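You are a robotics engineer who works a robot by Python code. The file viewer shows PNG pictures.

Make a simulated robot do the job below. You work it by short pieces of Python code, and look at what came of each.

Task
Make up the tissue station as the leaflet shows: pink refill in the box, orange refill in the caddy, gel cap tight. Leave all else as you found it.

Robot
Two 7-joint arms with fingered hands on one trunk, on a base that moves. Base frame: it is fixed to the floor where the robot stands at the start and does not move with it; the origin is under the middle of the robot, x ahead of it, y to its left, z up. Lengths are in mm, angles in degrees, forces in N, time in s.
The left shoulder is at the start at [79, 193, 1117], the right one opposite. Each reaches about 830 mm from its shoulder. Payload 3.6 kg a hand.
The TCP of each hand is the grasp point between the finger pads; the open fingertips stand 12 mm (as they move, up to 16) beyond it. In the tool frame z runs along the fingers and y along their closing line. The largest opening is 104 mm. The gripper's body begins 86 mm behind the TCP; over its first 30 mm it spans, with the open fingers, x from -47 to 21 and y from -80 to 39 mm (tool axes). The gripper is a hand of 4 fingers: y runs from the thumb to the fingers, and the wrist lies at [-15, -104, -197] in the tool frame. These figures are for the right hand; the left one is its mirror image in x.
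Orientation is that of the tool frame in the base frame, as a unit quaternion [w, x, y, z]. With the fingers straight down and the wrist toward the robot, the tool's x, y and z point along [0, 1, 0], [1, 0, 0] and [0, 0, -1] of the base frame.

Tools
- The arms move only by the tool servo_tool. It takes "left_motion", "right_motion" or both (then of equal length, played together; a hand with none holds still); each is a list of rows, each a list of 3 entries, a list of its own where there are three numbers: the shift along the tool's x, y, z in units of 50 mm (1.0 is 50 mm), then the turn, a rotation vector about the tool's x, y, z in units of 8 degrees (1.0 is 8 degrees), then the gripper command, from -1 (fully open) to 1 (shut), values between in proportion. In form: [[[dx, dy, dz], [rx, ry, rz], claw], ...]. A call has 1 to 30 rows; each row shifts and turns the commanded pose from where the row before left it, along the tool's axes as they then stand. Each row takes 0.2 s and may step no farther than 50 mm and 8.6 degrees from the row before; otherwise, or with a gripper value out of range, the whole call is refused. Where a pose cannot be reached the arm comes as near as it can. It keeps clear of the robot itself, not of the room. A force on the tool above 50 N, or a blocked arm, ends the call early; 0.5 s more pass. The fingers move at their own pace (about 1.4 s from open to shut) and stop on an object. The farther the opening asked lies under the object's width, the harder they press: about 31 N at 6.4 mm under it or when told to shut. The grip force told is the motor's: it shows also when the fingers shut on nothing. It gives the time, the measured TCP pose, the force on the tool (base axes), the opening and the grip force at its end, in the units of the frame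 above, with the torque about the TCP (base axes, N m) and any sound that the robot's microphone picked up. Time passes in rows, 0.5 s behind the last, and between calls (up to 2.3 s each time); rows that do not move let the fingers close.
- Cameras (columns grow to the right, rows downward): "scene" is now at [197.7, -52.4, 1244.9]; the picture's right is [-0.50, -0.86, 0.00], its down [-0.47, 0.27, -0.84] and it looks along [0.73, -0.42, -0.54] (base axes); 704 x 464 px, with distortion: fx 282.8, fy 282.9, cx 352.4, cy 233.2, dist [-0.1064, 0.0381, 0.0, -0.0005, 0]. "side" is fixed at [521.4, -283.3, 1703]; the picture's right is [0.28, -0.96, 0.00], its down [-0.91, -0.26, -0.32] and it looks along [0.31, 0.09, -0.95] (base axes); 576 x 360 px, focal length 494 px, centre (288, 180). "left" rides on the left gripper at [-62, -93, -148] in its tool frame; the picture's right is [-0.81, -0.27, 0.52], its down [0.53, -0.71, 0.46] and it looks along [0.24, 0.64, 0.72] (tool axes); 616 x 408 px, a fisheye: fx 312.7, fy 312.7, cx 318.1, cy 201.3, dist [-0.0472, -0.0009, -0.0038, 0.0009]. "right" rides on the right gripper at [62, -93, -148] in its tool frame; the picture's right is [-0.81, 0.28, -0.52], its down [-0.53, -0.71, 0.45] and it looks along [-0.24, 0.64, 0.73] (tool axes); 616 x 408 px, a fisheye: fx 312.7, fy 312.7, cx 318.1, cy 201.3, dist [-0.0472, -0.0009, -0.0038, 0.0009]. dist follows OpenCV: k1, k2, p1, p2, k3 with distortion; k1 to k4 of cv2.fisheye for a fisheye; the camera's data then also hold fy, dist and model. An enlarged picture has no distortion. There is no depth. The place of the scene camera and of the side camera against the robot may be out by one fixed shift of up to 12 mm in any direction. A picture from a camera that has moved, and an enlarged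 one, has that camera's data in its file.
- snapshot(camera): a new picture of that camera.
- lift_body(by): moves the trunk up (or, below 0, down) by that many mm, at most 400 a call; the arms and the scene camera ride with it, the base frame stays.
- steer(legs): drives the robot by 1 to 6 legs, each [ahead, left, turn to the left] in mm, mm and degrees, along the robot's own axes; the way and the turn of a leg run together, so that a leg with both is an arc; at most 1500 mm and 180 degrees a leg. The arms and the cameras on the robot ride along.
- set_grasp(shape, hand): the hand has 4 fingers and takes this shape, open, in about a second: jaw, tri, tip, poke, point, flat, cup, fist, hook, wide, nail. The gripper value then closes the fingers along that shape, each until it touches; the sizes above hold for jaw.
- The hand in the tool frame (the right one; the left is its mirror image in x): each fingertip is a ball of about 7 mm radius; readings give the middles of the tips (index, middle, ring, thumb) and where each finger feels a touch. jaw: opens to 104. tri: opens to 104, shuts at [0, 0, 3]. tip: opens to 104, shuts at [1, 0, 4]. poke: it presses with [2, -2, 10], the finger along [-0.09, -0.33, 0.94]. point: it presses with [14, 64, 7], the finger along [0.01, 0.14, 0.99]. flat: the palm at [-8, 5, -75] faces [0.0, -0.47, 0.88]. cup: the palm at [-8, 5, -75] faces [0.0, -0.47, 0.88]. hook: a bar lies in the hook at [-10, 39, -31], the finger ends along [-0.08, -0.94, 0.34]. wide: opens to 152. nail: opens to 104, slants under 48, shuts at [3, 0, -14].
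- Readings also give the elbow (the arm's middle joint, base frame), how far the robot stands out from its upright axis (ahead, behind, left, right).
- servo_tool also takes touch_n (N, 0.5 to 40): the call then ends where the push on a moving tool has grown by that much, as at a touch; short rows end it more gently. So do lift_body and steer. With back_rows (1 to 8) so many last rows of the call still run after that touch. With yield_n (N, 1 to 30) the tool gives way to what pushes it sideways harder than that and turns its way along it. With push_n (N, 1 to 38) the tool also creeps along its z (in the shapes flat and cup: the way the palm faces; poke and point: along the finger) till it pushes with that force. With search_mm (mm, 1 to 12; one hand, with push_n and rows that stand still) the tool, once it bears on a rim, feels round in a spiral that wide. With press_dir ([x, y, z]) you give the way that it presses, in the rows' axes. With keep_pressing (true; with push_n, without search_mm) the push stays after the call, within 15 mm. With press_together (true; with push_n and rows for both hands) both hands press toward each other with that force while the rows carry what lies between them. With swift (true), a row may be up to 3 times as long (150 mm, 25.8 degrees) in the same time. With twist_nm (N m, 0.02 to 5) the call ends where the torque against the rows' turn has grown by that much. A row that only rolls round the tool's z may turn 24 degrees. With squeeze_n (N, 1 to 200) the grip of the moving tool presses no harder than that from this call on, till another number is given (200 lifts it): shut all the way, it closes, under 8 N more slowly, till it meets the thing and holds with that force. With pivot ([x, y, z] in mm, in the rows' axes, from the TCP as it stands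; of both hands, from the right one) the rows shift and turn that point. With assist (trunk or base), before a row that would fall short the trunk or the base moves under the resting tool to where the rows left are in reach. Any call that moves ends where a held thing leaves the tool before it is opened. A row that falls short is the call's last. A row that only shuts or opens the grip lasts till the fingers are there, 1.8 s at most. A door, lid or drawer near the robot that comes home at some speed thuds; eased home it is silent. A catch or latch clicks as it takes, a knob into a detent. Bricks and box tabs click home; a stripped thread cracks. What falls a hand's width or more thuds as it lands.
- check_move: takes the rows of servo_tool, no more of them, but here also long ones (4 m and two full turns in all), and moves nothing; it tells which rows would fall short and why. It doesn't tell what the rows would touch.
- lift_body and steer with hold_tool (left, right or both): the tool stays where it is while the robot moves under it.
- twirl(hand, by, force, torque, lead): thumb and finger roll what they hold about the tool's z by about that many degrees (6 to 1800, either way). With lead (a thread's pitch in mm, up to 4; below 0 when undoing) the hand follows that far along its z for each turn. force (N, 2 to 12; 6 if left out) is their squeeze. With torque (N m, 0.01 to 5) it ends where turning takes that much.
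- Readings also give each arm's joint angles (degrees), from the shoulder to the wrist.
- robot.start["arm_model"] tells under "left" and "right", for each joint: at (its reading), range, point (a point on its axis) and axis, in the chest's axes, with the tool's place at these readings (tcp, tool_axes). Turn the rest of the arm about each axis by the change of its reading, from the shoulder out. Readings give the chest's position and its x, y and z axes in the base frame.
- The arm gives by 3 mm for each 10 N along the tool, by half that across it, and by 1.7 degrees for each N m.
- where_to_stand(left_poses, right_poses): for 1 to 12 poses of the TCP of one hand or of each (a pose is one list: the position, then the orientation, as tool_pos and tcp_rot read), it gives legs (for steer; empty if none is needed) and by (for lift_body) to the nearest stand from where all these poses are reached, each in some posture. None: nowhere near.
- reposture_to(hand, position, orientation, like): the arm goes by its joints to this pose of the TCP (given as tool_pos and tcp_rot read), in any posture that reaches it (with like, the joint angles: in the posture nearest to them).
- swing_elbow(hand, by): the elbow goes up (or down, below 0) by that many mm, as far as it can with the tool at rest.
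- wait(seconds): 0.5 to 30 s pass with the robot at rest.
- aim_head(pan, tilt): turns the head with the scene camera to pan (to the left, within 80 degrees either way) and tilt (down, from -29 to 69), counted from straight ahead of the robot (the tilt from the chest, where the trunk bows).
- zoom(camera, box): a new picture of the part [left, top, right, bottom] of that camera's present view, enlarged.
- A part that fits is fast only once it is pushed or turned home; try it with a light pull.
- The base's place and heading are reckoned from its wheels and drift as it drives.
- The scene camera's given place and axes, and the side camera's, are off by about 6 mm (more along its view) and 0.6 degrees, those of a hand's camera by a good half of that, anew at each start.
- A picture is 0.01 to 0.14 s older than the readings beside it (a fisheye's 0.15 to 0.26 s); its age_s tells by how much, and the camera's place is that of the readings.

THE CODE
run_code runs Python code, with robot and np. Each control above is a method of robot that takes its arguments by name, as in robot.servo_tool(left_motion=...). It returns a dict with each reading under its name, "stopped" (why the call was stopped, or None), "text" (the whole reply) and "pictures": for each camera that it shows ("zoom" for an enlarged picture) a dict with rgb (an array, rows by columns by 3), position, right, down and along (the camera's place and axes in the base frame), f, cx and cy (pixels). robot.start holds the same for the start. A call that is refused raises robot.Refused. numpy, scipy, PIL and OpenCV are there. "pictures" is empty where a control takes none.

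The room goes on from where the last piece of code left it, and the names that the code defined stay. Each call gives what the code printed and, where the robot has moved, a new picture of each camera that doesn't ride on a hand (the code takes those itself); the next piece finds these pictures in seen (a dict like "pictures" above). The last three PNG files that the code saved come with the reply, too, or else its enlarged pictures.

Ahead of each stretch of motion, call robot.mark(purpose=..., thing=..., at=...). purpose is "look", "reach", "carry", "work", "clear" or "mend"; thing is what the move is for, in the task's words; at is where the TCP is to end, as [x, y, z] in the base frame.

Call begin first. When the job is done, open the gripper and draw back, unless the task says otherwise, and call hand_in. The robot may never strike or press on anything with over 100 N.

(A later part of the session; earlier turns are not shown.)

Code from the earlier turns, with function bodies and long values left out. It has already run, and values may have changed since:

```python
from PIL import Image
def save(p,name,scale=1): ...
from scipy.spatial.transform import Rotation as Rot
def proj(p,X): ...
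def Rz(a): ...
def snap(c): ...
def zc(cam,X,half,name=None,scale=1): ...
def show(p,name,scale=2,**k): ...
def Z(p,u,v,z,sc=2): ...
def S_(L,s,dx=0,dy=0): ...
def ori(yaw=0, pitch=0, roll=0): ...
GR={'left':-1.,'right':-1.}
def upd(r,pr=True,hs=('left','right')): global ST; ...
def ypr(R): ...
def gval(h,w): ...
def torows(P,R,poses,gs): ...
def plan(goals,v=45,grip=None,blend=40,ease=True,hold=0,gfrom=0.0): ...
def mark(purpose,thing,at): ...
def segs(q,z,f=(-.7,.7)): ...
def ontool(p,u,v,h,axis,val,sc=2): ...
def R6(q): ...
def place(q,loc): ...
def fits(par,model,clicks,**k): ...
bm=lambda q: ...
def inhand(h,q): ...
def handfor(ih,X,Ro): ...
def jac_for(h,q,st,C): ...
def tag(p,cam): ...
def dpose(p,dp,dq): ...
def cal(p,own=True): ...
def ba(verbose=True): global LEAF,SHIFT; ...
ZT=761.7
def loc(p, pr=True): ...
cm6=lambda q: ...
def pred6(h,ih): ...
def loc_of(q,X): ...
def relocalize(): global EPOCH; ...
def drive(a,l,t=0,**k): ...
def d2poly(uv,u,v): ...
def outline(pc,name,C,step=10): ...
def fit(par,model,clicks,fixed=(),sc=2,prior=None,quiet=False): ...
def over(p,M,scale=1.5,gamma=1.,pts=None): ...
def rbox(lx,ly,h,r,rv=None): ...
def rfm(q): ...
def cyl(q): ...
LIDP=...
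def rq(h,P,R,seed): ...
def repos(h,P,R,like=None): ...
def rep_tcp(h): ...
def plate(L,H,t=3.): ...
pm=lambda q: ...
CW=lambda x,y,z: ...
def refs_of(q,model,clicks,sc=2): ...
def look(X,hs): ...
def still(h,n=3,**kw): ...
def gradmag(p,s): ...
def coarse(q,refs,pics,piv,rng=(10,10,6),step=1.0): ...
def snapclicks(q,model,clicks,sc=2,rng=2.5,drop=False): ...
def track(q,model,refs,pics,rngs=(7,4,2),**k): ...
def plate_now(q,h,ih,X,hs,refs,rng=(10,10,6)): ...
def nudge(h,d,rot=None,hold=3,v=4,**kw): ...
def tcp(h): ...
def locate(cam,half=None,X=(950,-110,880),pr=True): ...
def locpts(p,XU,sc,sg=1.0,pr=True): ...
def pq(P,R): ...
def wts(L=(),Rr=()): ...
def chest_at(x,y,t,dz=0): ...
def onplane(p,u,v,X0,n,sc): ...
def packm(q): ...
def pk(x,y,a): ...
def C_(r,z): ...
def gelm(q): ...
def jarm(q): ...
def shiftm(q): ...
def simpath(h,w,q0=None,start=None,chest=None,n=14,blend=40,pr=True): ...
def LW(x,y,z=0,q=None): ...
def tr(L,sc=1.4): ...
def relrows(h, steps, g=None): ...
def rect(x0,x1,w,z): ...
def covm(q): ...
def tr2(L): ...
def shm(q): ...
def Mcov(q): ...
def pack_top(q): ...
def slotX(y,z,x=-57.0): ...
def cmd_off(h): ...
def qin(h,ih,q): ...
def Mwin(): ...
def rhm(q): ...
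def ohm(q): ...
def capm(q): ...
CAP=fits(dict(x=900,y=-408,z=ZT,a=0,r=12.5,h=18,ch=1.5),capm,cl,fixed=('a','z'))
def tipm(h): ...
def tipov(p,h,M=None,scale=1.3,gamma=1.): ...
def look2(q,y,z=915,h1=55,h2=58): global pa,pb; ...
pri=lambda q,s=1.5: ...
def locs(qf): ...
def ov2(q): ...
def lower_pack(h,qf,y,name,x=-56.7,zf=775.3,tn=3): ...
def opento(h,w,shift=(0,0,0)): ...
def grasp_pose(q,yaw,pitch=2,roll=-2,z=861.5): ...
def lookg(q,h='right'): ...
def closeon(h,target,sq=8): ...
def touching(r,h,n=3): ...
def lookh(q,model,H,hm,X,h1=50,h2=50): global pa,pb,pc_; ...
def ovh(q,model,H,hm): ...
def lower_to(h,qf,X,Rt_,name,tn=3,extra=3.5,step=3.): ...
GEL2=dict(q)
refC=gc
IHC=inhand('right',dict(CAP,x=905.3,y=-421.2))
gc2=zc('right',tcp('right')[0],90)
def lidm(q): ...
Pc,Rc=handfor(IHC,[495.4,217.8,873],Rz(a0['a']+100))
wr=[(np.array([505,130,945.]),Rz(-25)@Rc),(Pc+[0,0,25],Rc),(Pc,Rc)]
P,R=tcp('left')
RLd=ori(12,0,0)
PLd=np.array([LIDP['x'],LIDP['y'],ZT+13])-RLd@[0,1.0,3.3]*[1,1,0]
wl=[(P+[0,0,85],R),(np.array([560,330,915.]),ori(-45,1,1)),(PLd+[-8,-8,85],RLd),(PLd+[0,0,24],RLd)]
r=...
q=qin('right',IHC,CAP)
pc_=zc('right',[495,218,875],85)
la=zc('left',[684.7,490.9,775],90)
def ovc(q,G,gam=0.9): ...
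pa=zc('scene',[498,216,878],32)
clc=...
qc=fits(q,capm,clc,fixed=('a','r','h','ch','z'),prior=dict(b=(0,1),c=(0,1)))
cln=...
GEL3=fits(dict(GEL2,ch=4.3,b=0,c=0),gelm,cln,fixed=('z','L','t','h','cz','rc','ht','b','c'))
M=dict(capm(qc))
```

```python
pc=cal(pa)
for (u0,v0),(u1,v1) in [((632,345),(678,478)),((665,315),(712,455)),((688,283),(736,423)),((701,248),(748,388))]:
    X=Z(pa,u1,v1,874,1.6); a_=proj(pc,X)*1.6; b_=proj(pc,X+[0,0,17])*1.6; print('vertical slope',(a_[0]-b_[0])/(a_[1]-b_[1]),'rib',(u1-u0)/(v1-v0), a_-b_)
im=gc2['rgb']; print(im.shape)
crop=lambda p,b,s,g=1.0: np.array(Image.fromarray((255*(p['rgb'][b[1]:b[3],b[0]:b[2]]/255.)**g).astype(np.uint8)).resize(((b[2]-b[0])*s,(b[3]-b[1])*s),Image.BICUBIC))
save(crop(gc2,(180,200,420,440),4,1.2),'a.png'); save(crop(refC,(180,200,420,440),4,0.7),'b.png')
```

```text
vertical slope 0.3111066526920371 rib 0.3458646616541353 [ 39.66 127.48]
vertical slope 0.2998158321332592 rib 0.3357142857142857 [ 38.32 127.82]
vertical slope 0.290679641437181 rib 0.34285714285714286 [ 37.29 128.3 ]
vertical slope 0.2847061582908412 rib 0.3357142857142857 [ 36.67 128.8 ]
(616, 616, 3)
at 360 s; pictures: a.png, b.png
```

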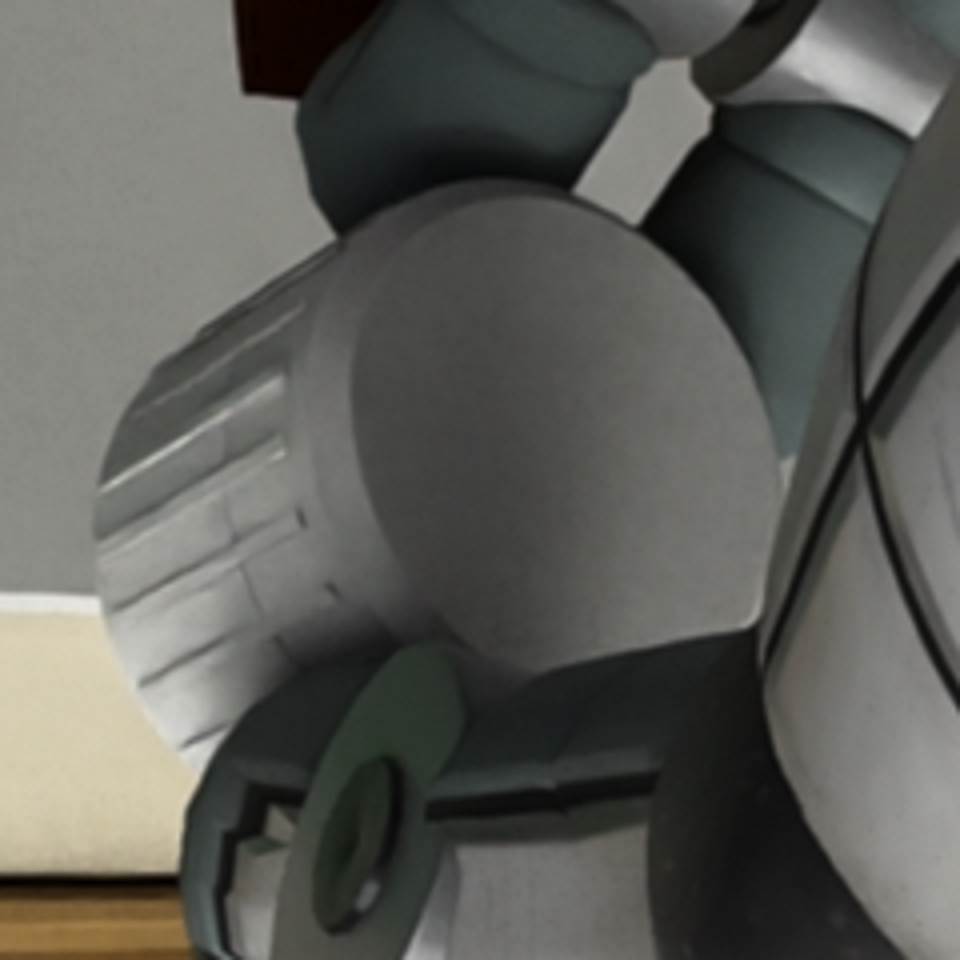

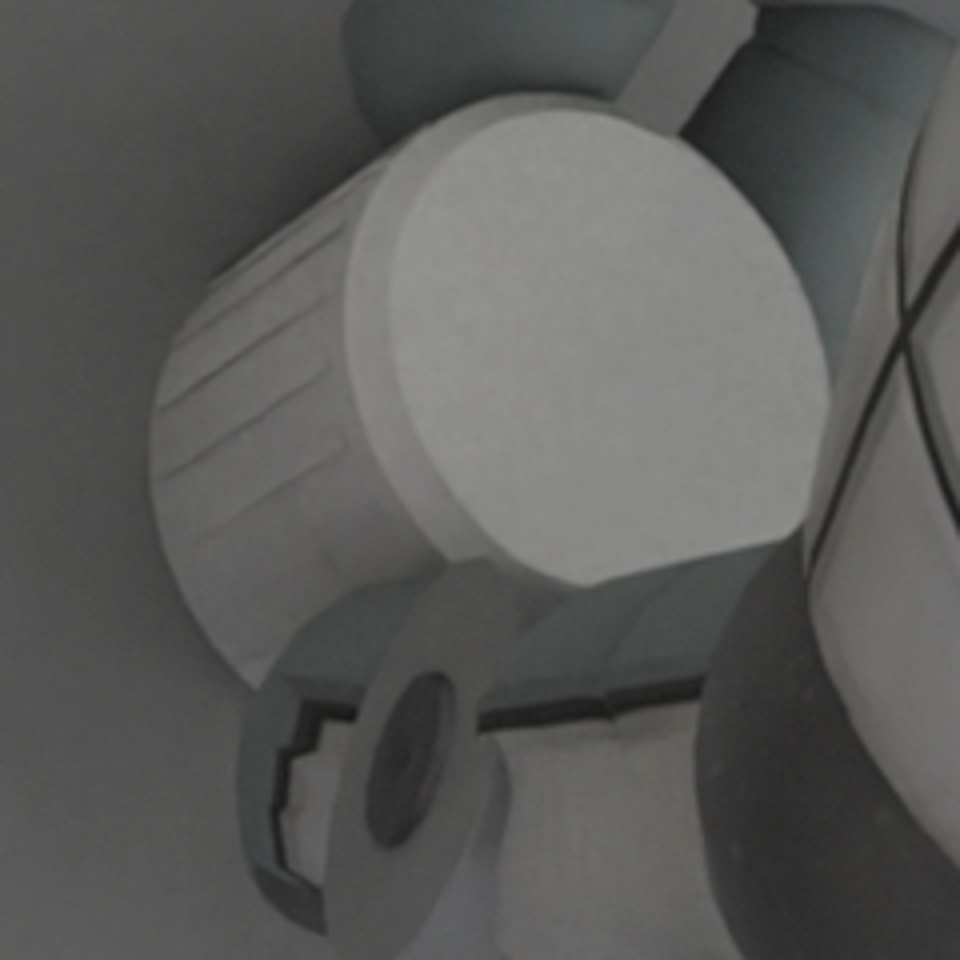

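```python
def capm2(q): return place(q,dict(H=np.vstack([C_(q['r'],0),C_(q['r'],q['h']-q['cz']),C_(q['r']-q['ch'],q['h'])]),top=C_(q['r']-q['ch'],q['h']),mid=C_(q['r'],q['h']-q['cz'])))
Sx=lambda L:[((u/4+180)*2,(v/4+200)*2) for u,v in L]
c1=[(gc2,'top',Sx([(353,370),(380,275),(440,215),(520,197),(620,222),(700,290),(760,390),(375,510),(430,605)])),
    (gc2,'H',Sx([(93,540),(105,450),(140,385),(105,630),(150,720),(185,762),(270,285),(400,203),(500,178)]))]
c2=[(refC,'top',Sx([(388,290),(410,195),(470,132),(560,108),(660,135),(750,210),(810,315),(420,450),(490,545),(560,582)])),
    (refC,'mid',Sx([(345,300),(362,210),(360,410),(410,510)])),
    (refC,'H',Sx([(150,450),(165,360),(165,550),(215,645),(290,225),(440,122),(530,92)]))]
base=dict(CAP,cz=1.6,b=0,c=0)
f2=fits(dict(base,x=905,y=-424,z=759),capm2,c2,fixed=('a','r','h'))
f1=fits(dict(f2,x=565,y=-137,z=927,a=0,b=0,c=0),capm2,c1,fixed=('a','r','h','ch','cz'))
f1b=fits(dict(f1),capm2,c1,fixed=('a','r','h'))
for f,R_ in ((f2,ori(-10.05,-0.06,-0.25)),(f1,ori(64.97,0.1,-0.45)),(f1b,ori(64.97,0.1,-0.45)),(qc,tcp('right')[1])):
    print('axis in tool',np.degrees(R_.T@R6(f)@[0,0,1.])[:2])
qc4=fits(dict(qc,ch=f2['ch'],cz=f2['cz']),capm2,clc,fixed=('a','r','h','ch','cz','z')); print('axis in tool',np.degrees(tcp('right')[1].T@R6(qc4)@[0,0,1.])[:2])
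save(over(gc2,capm2(f1),3)[500:1400,500:1400],'a.png')
```

```text
x=904.85(0.4) y=-423.66(0.3) z=761.66(0.8) ch=1.53(0.1) cz=1.50(0.2) b=-0.71(0.4) c=-0.39(0.5) | res rms 0.36 max 1.1
x=565.83(0.3) y=-135.68(0.3) z=930.60(0.5) b=0.94(0.3) c=1.02(0.4) | res rms 0.58 max 1.5
x=565.57(0.5) y=-135.85(0.4) z=931.21(1.0) ch=1.63(0.2) cz=2.08(0.5) b=0.52(0.7) c=1.14(0.4) | res rms 0.53 max 1.2
axis in tool [ 0.01 -0.83]
axis in tool [-1.74 -0.43]
axis in tool [-1.41 -0.71]
axis in tool [-3.21  1.94]
x=500.55(0.1) y=215.19(0.1) b=2.11(0.3) c=2.69(0.2) | res rms 0.88 max 1.9
axis in tool [-2.69  2.52]
at 360 s; pictures: a.png
```

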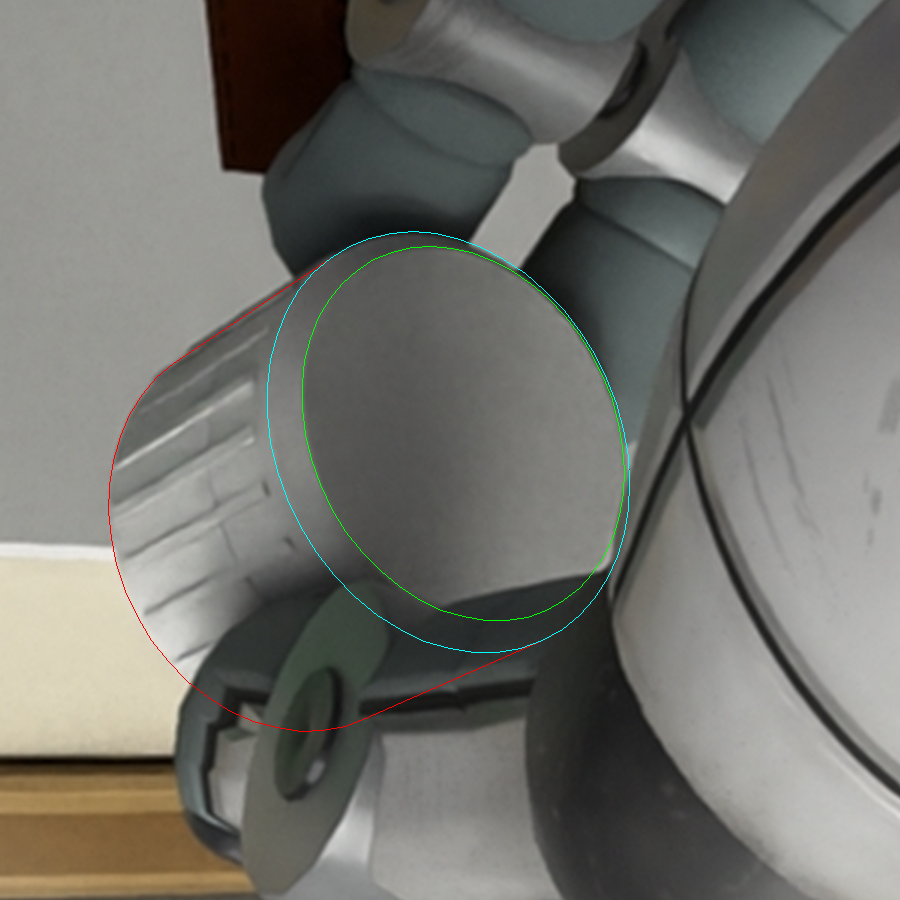

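```python
qc=fits(dict(qc4,b=0.9,c=2.0),capm2,clc,fixed=('a','r','h','ch','cz','z','b','c'))
IHC=inhand('right',qc); print(IHC[0])
NECK=np.array([GEL3['x'],GEL3['y'],GEL3['z']+GEL3['ht']]); print(NECK)
P,R=tcp('right'); Pt,Rt=handfor(IHC,[NECK[0],NECK[1],869.0],Rz(qc['a'])); d=Pt-P; Qr=Rot.from_matrix(Rt@R.T); print(d,Qr.as_rotvec(degrees=True))
mark('carry','gel cap',Pt)
r=robot.servo_tool(right_motion=relrows('right',[(d*[.6,.6,.3],(Qr**.6).as_matrix()),(d,Qr.as_matrix()),(d,Qr.as_matrix())])); upd(r,True,['right'])
q=qin('right',IHC,qc); print({k:round(float(q[k]),2) for k in 'xyzabc'})
pa=zc('scene',[497,217,874],32)
def ovc(q,G,gam=1.3):
    M={k:v for k,v in capm2(q).items() if k!='mid'}; M.update({k+'2':v for k,v in gelm(G).items() if k in('Hn','top')}); save(over(pa,M,1.6,gamma=gam),'a.png')
ovc(q,GEL3)
```

```text
x=500.21(0.1) y=215.37(0.0) | res rms 1.20 max 1.8
[ 0.98 -3.95 19.49]
[495.62 217.89 867.16]
[-4.34  1.82 -3.4 ] [2.07 0.73 0.02]
  > right joints allow a turn about the tool's z of: [250.0, -80.0]
right P [492.9 218.8 889.8] ypr [165.15, 0.82, -2.51] F [0.6, -0.1, -0.1] M [0.0, 0.0, -0.02] w 19.0 g 8.0 q [113, 0, -83, 61, 116, -98, -101] el [434, -45, 1077]
    right_touch [[5.2, 10.1, 4.3], [-6.1, 10.4, 3.7], None, [0.4, -14.7, 3.6]]
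{'x': 496.41, 'y': 217.74, 'z': 870.23, 'a': 175.16, 'b': 0.43, 'c': -0.21}
at 361 s; pictures: scene, side, a.png
```

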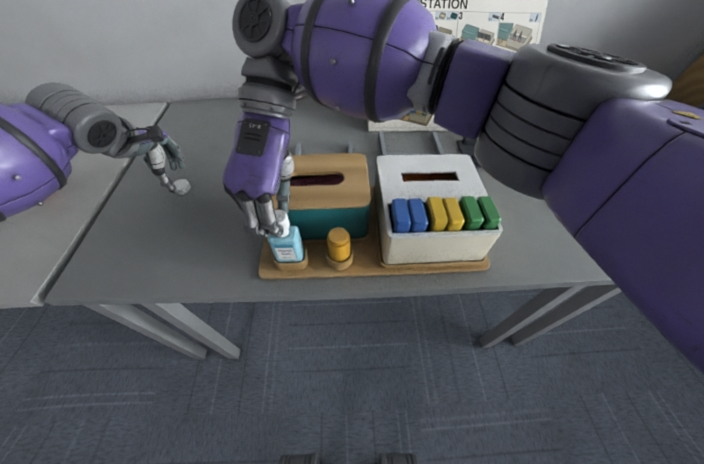

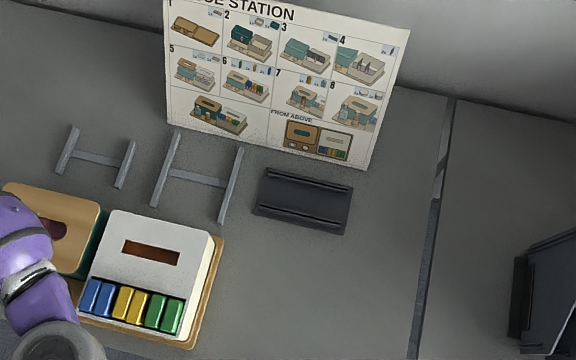

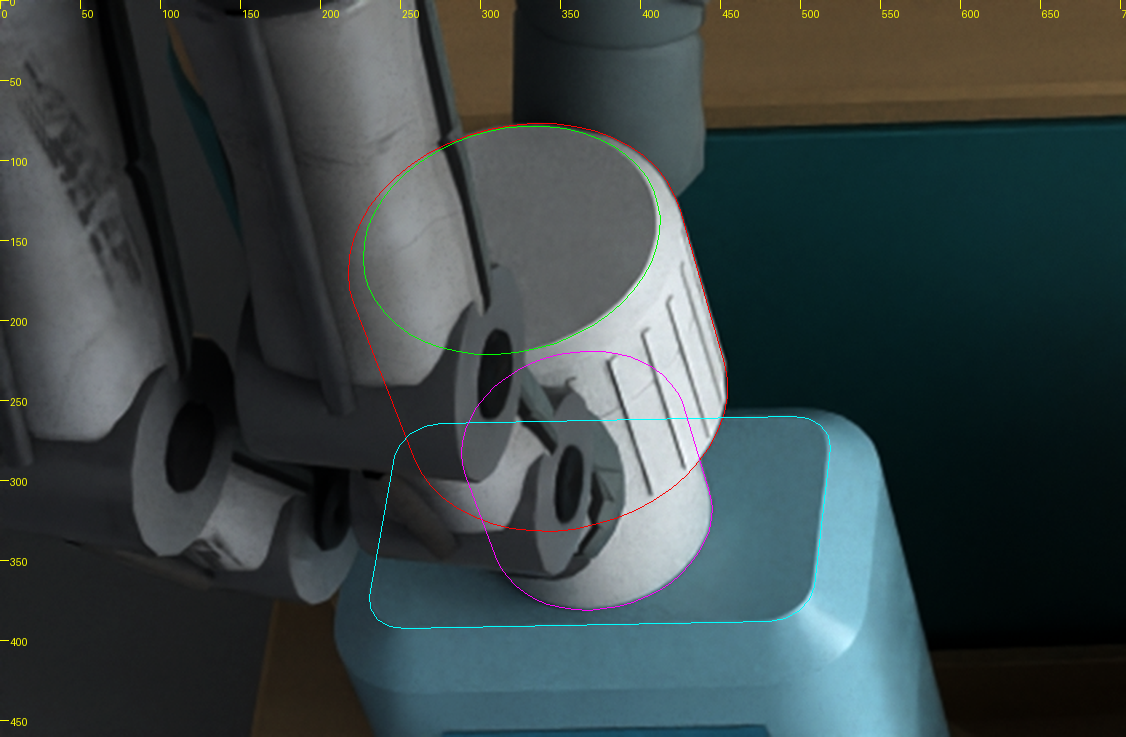

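```python
mark('carry','gel cap',tcp('right')[0]+[0,0,-12])
r=robot.servo_tool(right_motion=relrows('right',[((-0.7,0.1,z),None) for z in np.arange(-1.5,-18.1,-1.5)]),touch_n=3); upd(r,True,['right'])
q=qin('right',IHC,qc); print({k:round(float(q[k]),2) for k in 'xyzabc'})
pa=zc('scene',[497,217,868],32); ovc(q,GEL3)
```

```text
STOPPED: stopped in row 9 (right hand): the force on the tool changed by as much as was asked; the commanded pose now lies on the row's line, as far along as the tool got
  > right joints allow a turn about the tool's z of: [250.0, -80.0]
  > stopped in row 9 (right hand): the force on the tool changed by as much as was asked; the commanded pose now lies on the row's line, as far along as the tool got
right P [490.5 218.9 879.8] ypr [165.15, 0.82, -2.51] F [0.5, 0.4, 0.9] M [0.0, -0.04, -0.03] w 19.0 g 8.2 q [111, 0, -83, 62, 116, -98, -102] el [434, -46, 1071]
    right_touch [[5.6, 10.2, 3.6], [-5.6, 8.6, 3.7], None, [-0.3, -15.6, 2.3]]
{'x': 494.01, 'y': 217.84, 'z': 860.23, 'a': 175.16, 'b': 0.43, 'c': -0.21}
at 363 s; pictures: scene, side, a.png
```

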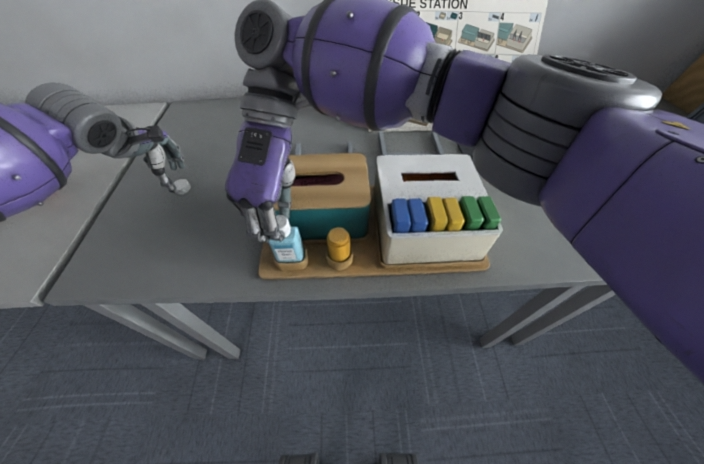

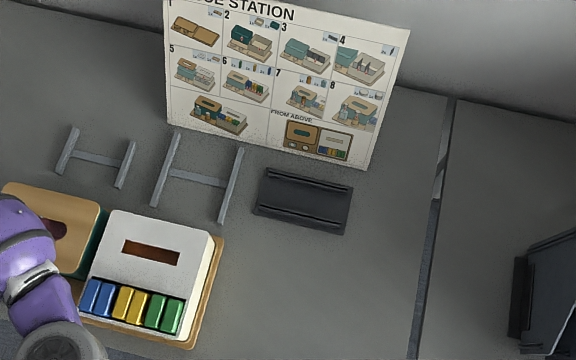

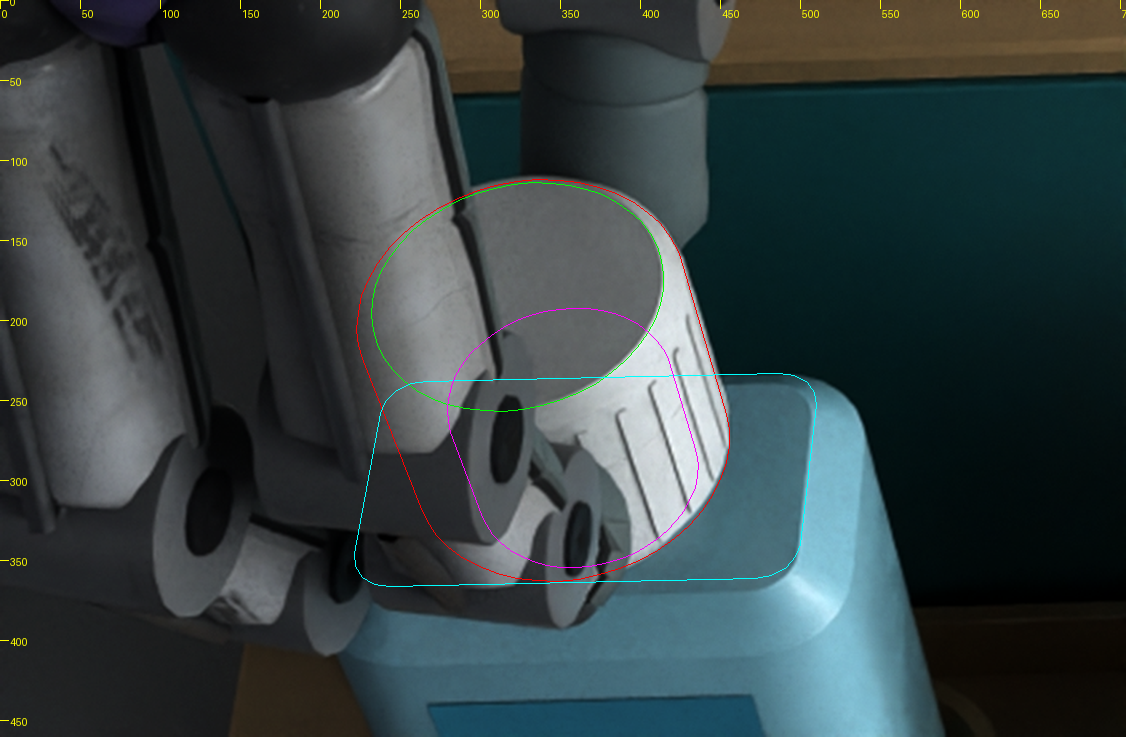

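```python
def turnrows(h,ang,drift=(0,0,0),piv=(0,-2.3,4),step=8.0,g=None):
    P,R=tcp(h); A=R@np.array(piv); n=int(np.ceil(abs(ang)/step)); st=[]
    for i in range(1,n+1):
        Q=Rz(ang*i/n); st.append((A-Q@A+np.array(drift)*i/n,Q))
    return relrows(h,st,g)
def capstate():
    P,R=tcp('right'); print('axis',P+R@[0,-2.3,4],'yaw',ypr(R)[0])
capstate()
mark('work','gel cap',tcp('right')[0])
r=robot.servo_tool(right_motion=turnrows('right',-96,drift=(2.0,-0.3,0)),push_n=4,twist_nm=0.15,squeeze_n=12); upd(r,True,['right']); capstate()
q=qin('right',IHC,qc); print({k:round(float(q[k]),2) for k in 'xyzabc'})
pa=zc('scene',[497,217,860],36); ovc(q,GEL3); pc_=zc('right',[495,218,862],85); show(pc_,'b.png',1.5)
```

```text
axis [492.71 218.5  875.77] yaw 165.15
  > right joints allow a turn about the tool's z of: [150.0, -180.0]
right P [494.8 219.8 878.7] ypr [68.96, 0.51, -2.12] F [1.6, -0.2, 3.4] M [-0.01, 0.01, -0.02] w 18.1 g 11.9 q [109, 23, -86, 110, 65, -58, 20] el [418, -170, 1061]
    right_touch [[6.2, 10.3, 4.1], [-5.7, 10.0, 3.8], None, [1.1, -14.5, 3.0]]
axis [494.12 217.63 874.68] yaw 68.96
{'x': 493.2, 'y': 216.37, 'z': 859.15, 'a': 78.98, 'b': 0.67, 'c': 0.22}
at 366 s; pictures: scene, side, a.png, b.png
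```

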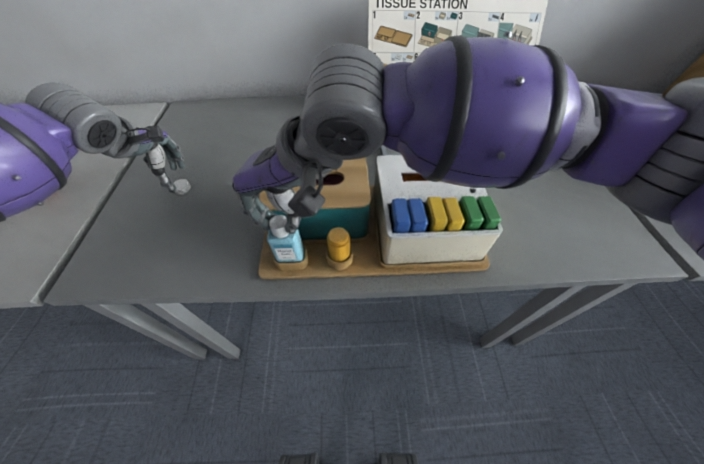

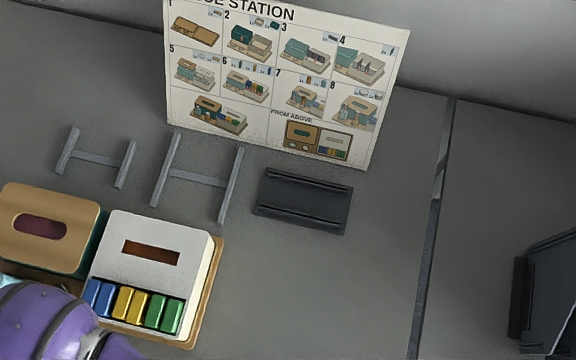

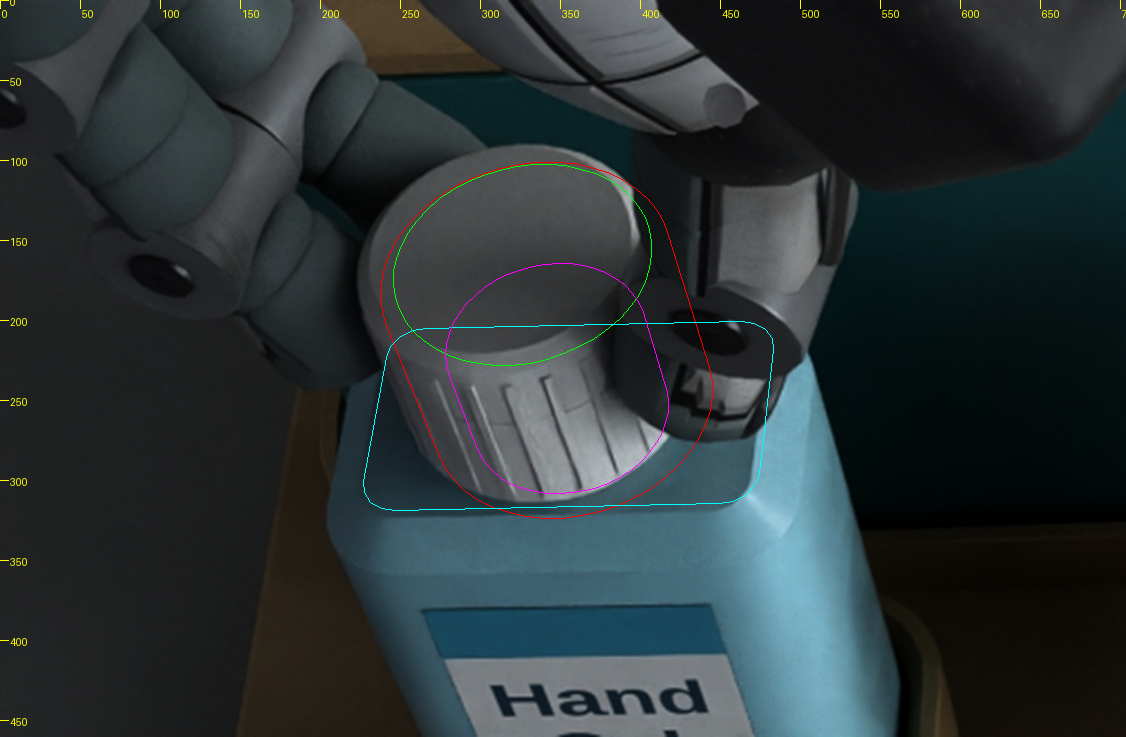

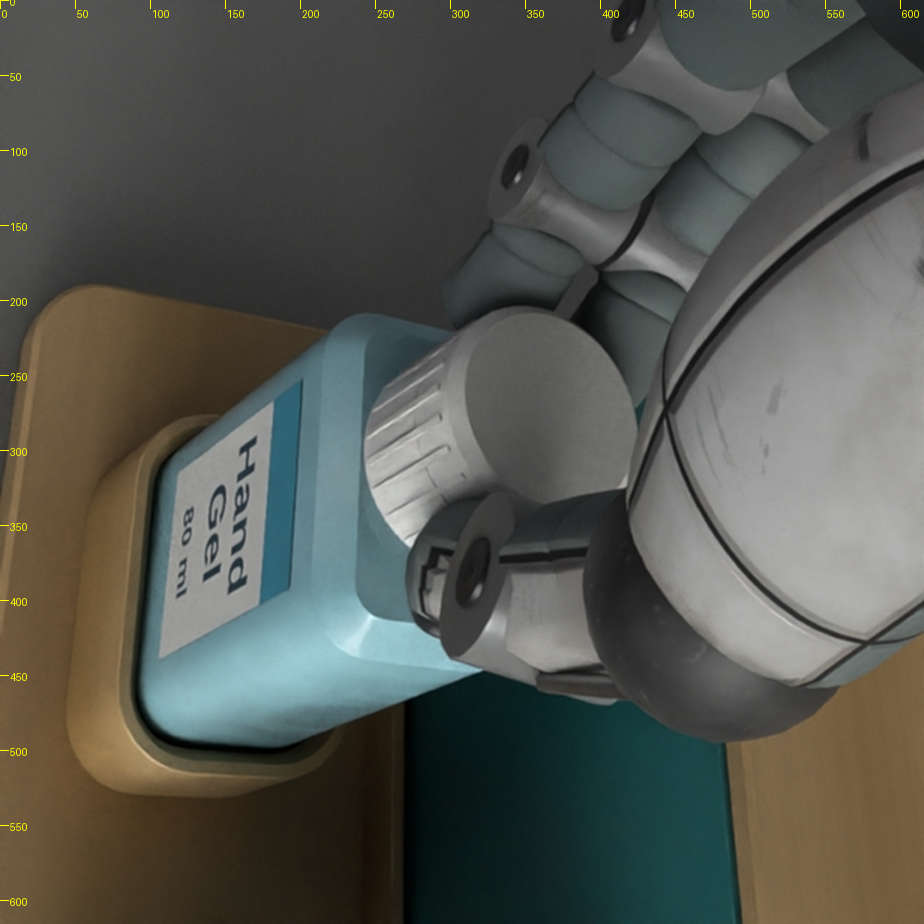

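```python
r=robot.servo_tool(right_motion=turnrows('right',-88,drift=(1.6,-0.6,0)),push_n=4,twist_nm=0.15); upd(r,True,['right']); capstate()
q=qin('right',IHC,qc); print({k:round(float(q[k]),2) for k in 'xyzabc'})
pa=zc('scene',[497,217,860],36); ovc(q,GEL3); pc_=zc('right',[495,218,862],85); show(pc_,'b.png',1.5)
```

```text
> right joints allow a turn about the tool's z of: [70.0, -240.0]
right P [499.2  216.89 877.6 ] ypr [-18.86, 0.62, -2.28] F [-0.2, -0.7, 3.7] M [0.02, 0.06, -0.03] w 18.1 g 11.8 q [105, 0, -85, 103, 40, -116, 109] el [429, -48, 1037]
    right_touch [[6.1, 9.8, 3.7], [-5.3, 10.5, 4.0], None, [0.4, -15.3, 3.1]]
axis [497.01 217.47 873.58] yaw -18.86
{'x': 495.73, 'y': 218.3, 'z': 858.04, 'a': -8.85, 'b': 0.58, 'c': 0.05}
at 369 s; pictures: scene, side, a.png, b.png
```

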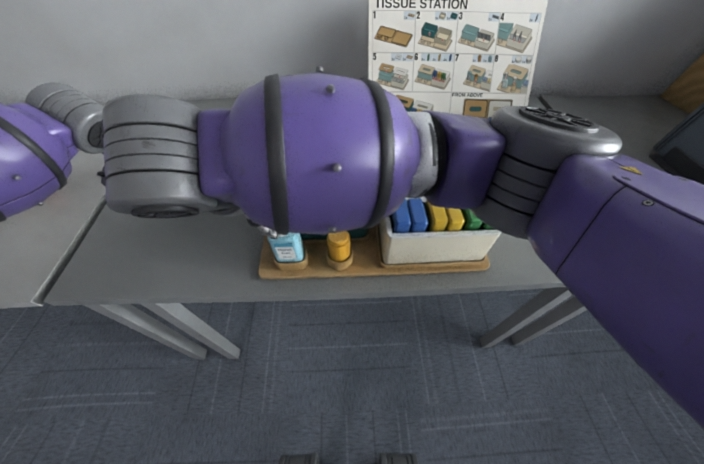

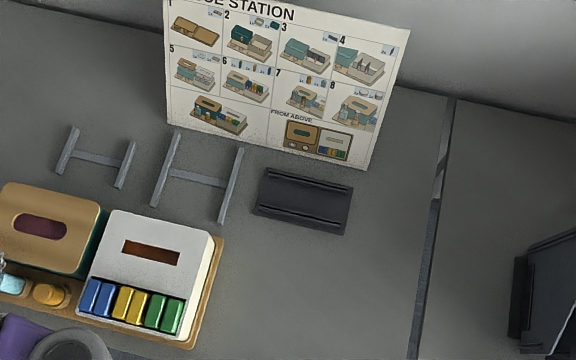

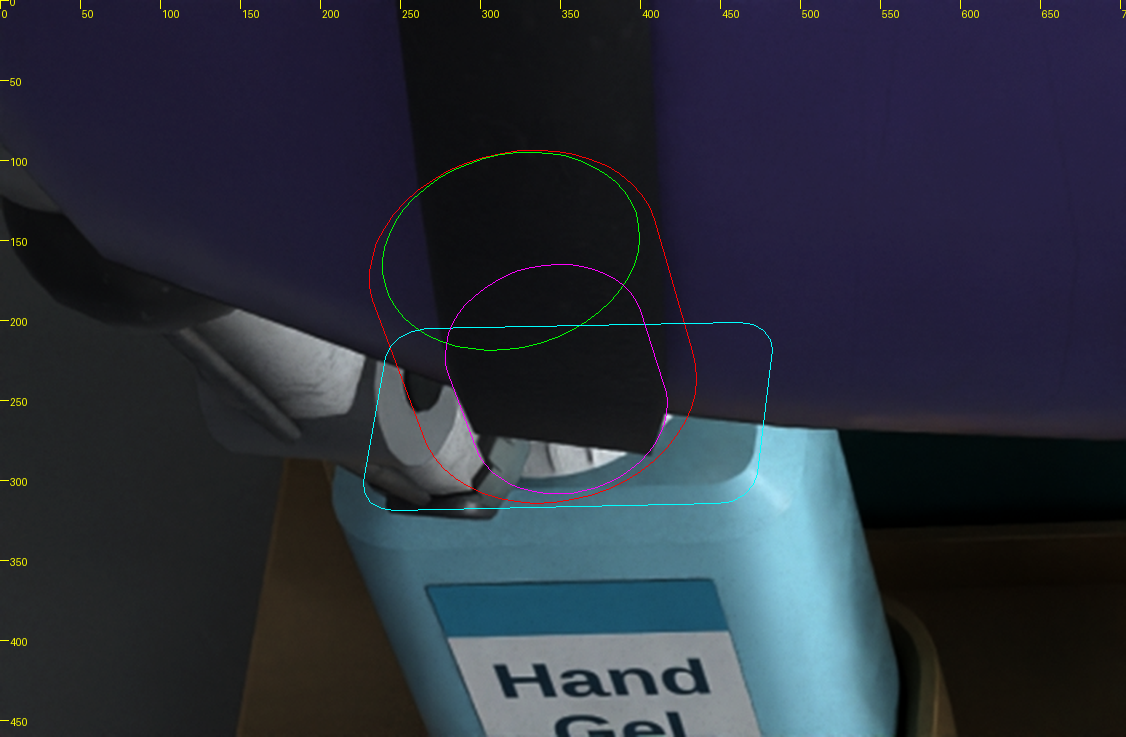

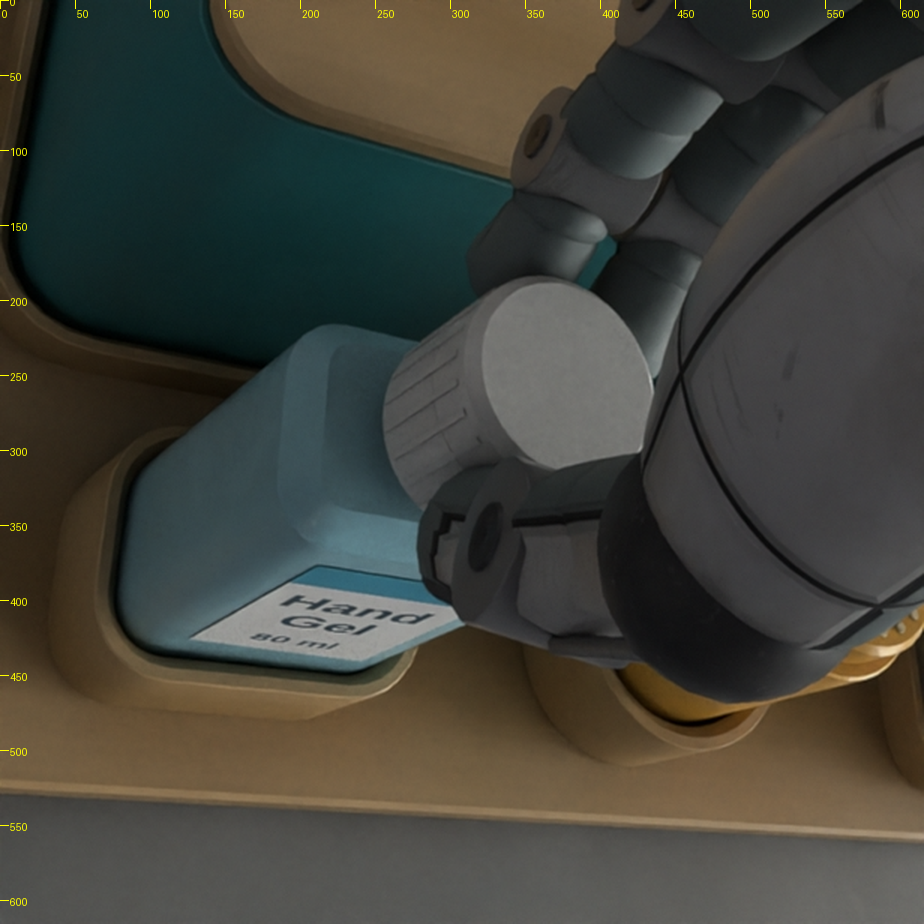

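```python
def backswing(yaw,AX,z,w=44):
    h='right'; off=cmd_off(h); P,R=tcp(h); print('cmd off',off)
    g=gval(h,w); y0=ypr(R)[0]; R1=ori(y0,0,0); P1=np.array([AX[0],AX[1],z])
    rows=[[[0,0,0],[0,0,0],g]]+torows(P+off,R,[(P1,R1)],[g])
    n=int(np.ceil((yaw-y0)/23.5)); a=(yaw-y0)/n
    rows+=[[[0,0,0],[0,0,-a/8],g]]*n
    return rows,g
rows,g=backswing(142,(495.0,217.8),875.0)
print(robot.check_move(right_motion=rows)['text'][:200])
mark('work','gel cap',[495,217.8,875])
r=robot.servo_tool(right_motion=rows); GR['right']=g; upd(r,True,['right']); capstate()
pa=zc('scene',[497,217,862],36); save(tipov(pa,'right',{k:v for k,v in gelm(GEL3).items() if k in('top',)},1.6,gamma=1.1),'a.png'); pc_=zc('right',[495,218,862],85); show(pc_,'b.png',1.5)
```

```text
cmd off [-0.45  0.15 -1.68]
every row is in reach
right fingertips at the last pose, as now bent (base frame): [[480.0, 215.0, 868.0], [490.0, 229.0, 868.0], [515.0, 230.0, 938.0], [511.0, 201.0, 869.0]]
  > right joints allow a turn about the tool's z of: [230.0, -100.0]
right P [494.8 217.1 874.1] ypr [141.98, 0.46, -0.1] F [0.8, -0.5, -0.6] M [0.03, 0.0, 0.02] w 43.3 g 0.1 q [111, 7, -84, 72, 116, -84, -80] el [432, -86, 1068]
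axis [496.59 215.71 870.08] yaw 141.98
at 372 s; pictures: scene, side, a.png, b.png
```

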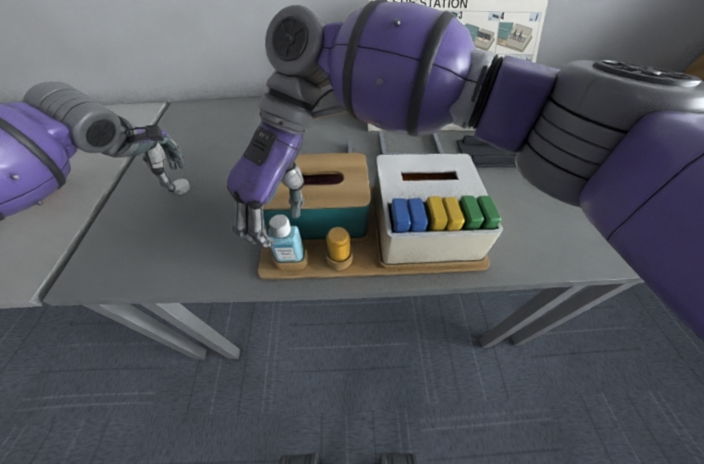

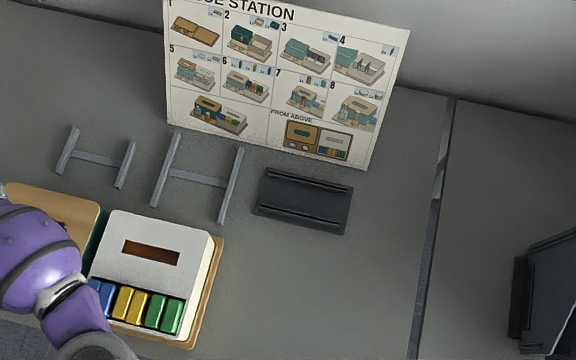

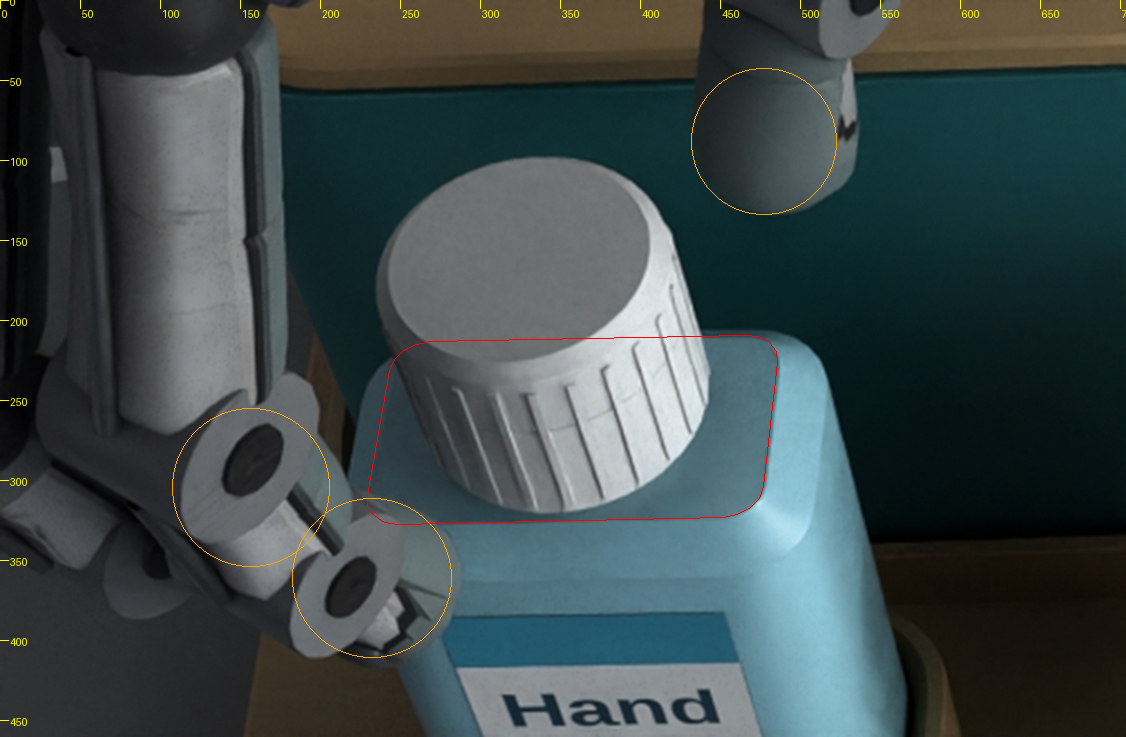

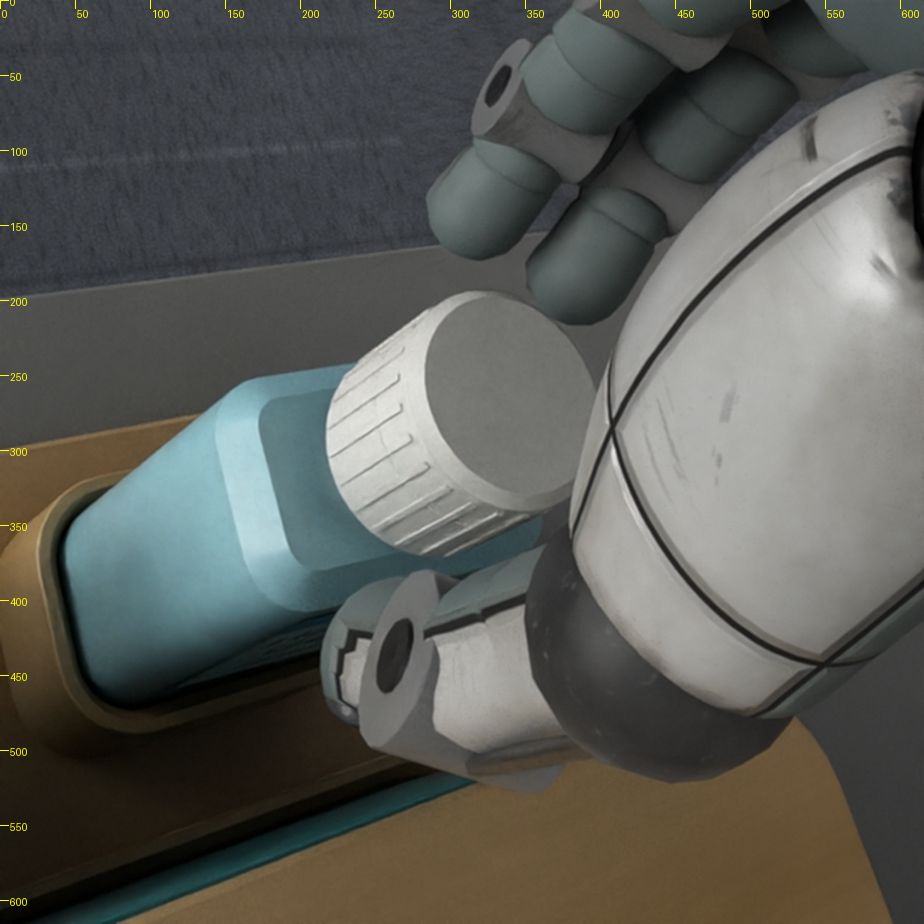

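```python
def fitcap(clc,cln,G0):
    G=fits(dict(G0),gelm,cln,fixed=('z','L','t','h','cz','rc','ht','b','c','ch','rn'))
    return G,fits(dict(qc,x=G['x'],y=G['y'],z=858,a=0,b=0,c=0),capm2,clc,fixed=('a','r','h','ch','cz','x'))
clc=[(pa,'top',S_([(389,280),(420,208),(480,170),(550,158),(620,185),(649,245),(620,305),(560,348),(490,363),(420,340)],1.6)),
     (pa,'H',S_([(445,468),(490,502),(550,513),(620,497),(680,450),(709,385),(380,310)],1.6))]
cln=[(pa,'top',S_([(470,524),(600,520),(710,518),(767,460),(773,390),(740,337),(372,470)],1.6))]
G_,c_=fitcap(clc,cln,GEL3)
P,R=tcp('right'); d=np.array([492.9,219.0,875.0])-P
GR['right']=gval('right',44)
r=robot.servo_tool(right_motion=relrows('right',[(d,None)])+[[[0,0,0],[0,0,0],1.]],squeeze_n=22); GR['right']=1.; upd(r,True,['right']); capstate()
r=robot.servo_tool(right_motion=turnrows('right',-152,drift=(1.5,-0.5,0),piv=(0,-2.5,4)),push_n=4,twist_nm=0.2); upd(r,True,['right']); capstate()
pa=zc('scene',[497,217,850],42); ovc(dict(c_),GEL3); pc_=zc('right',[495,218,862],85); show(pc_,'b.png',1.5)
```

```text
x=495.41(0.1) y=217.71(0.1) a=91.31(0.4) | res rms 0.86 max 2.0
y=217.44(0.1) z=859.46(0.1) b=-0.61(0.3) c=-0.24(0.3) | res rms 0.93 max 1.8
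  > right joints allow a turn about the tool's z of: [230.0, -100.0]
right P [493.  219.1 875. ] ypr [141.88, 0.1, 0.21] F [0.1, 0.1, -0.3] M [-0.01, -0.02, 0.02] w 18.2 g 15.7 q [111, 7, -84, 72, 115, -84, -79] el [434, -86, 1069]
    right_touch [[6.9, 11.7, 2.7], [-6.2, 10.9, 4.6], None, [-0.2, -13.9, 3.3]]
axis [494.79 217.67 871.  ] yaw 141.88
  > right joints allow a turn about the tool's z of: [80.0, -250.0]
right P [498.5  217.89 872.8 ] ypr [-10.05, 0.11, 0.66] F [-2.3, -1.7, 3.8] M [-0.04, 0.07, 0.02] w 16.3 g 22.5 q [104, 5, -85, 109, 38, -110, 103] el [426, -69, 1031]
    right_touch [[7.2, 9.4, 3.0], [-6.3, 9.9, 4.1], None, [-0.1, -13.6, 2.6]]
axis [496.25 218.34 868.8 ] yaw -10.05
at 379 s; pictures: scene, side, a.png, b.png
```

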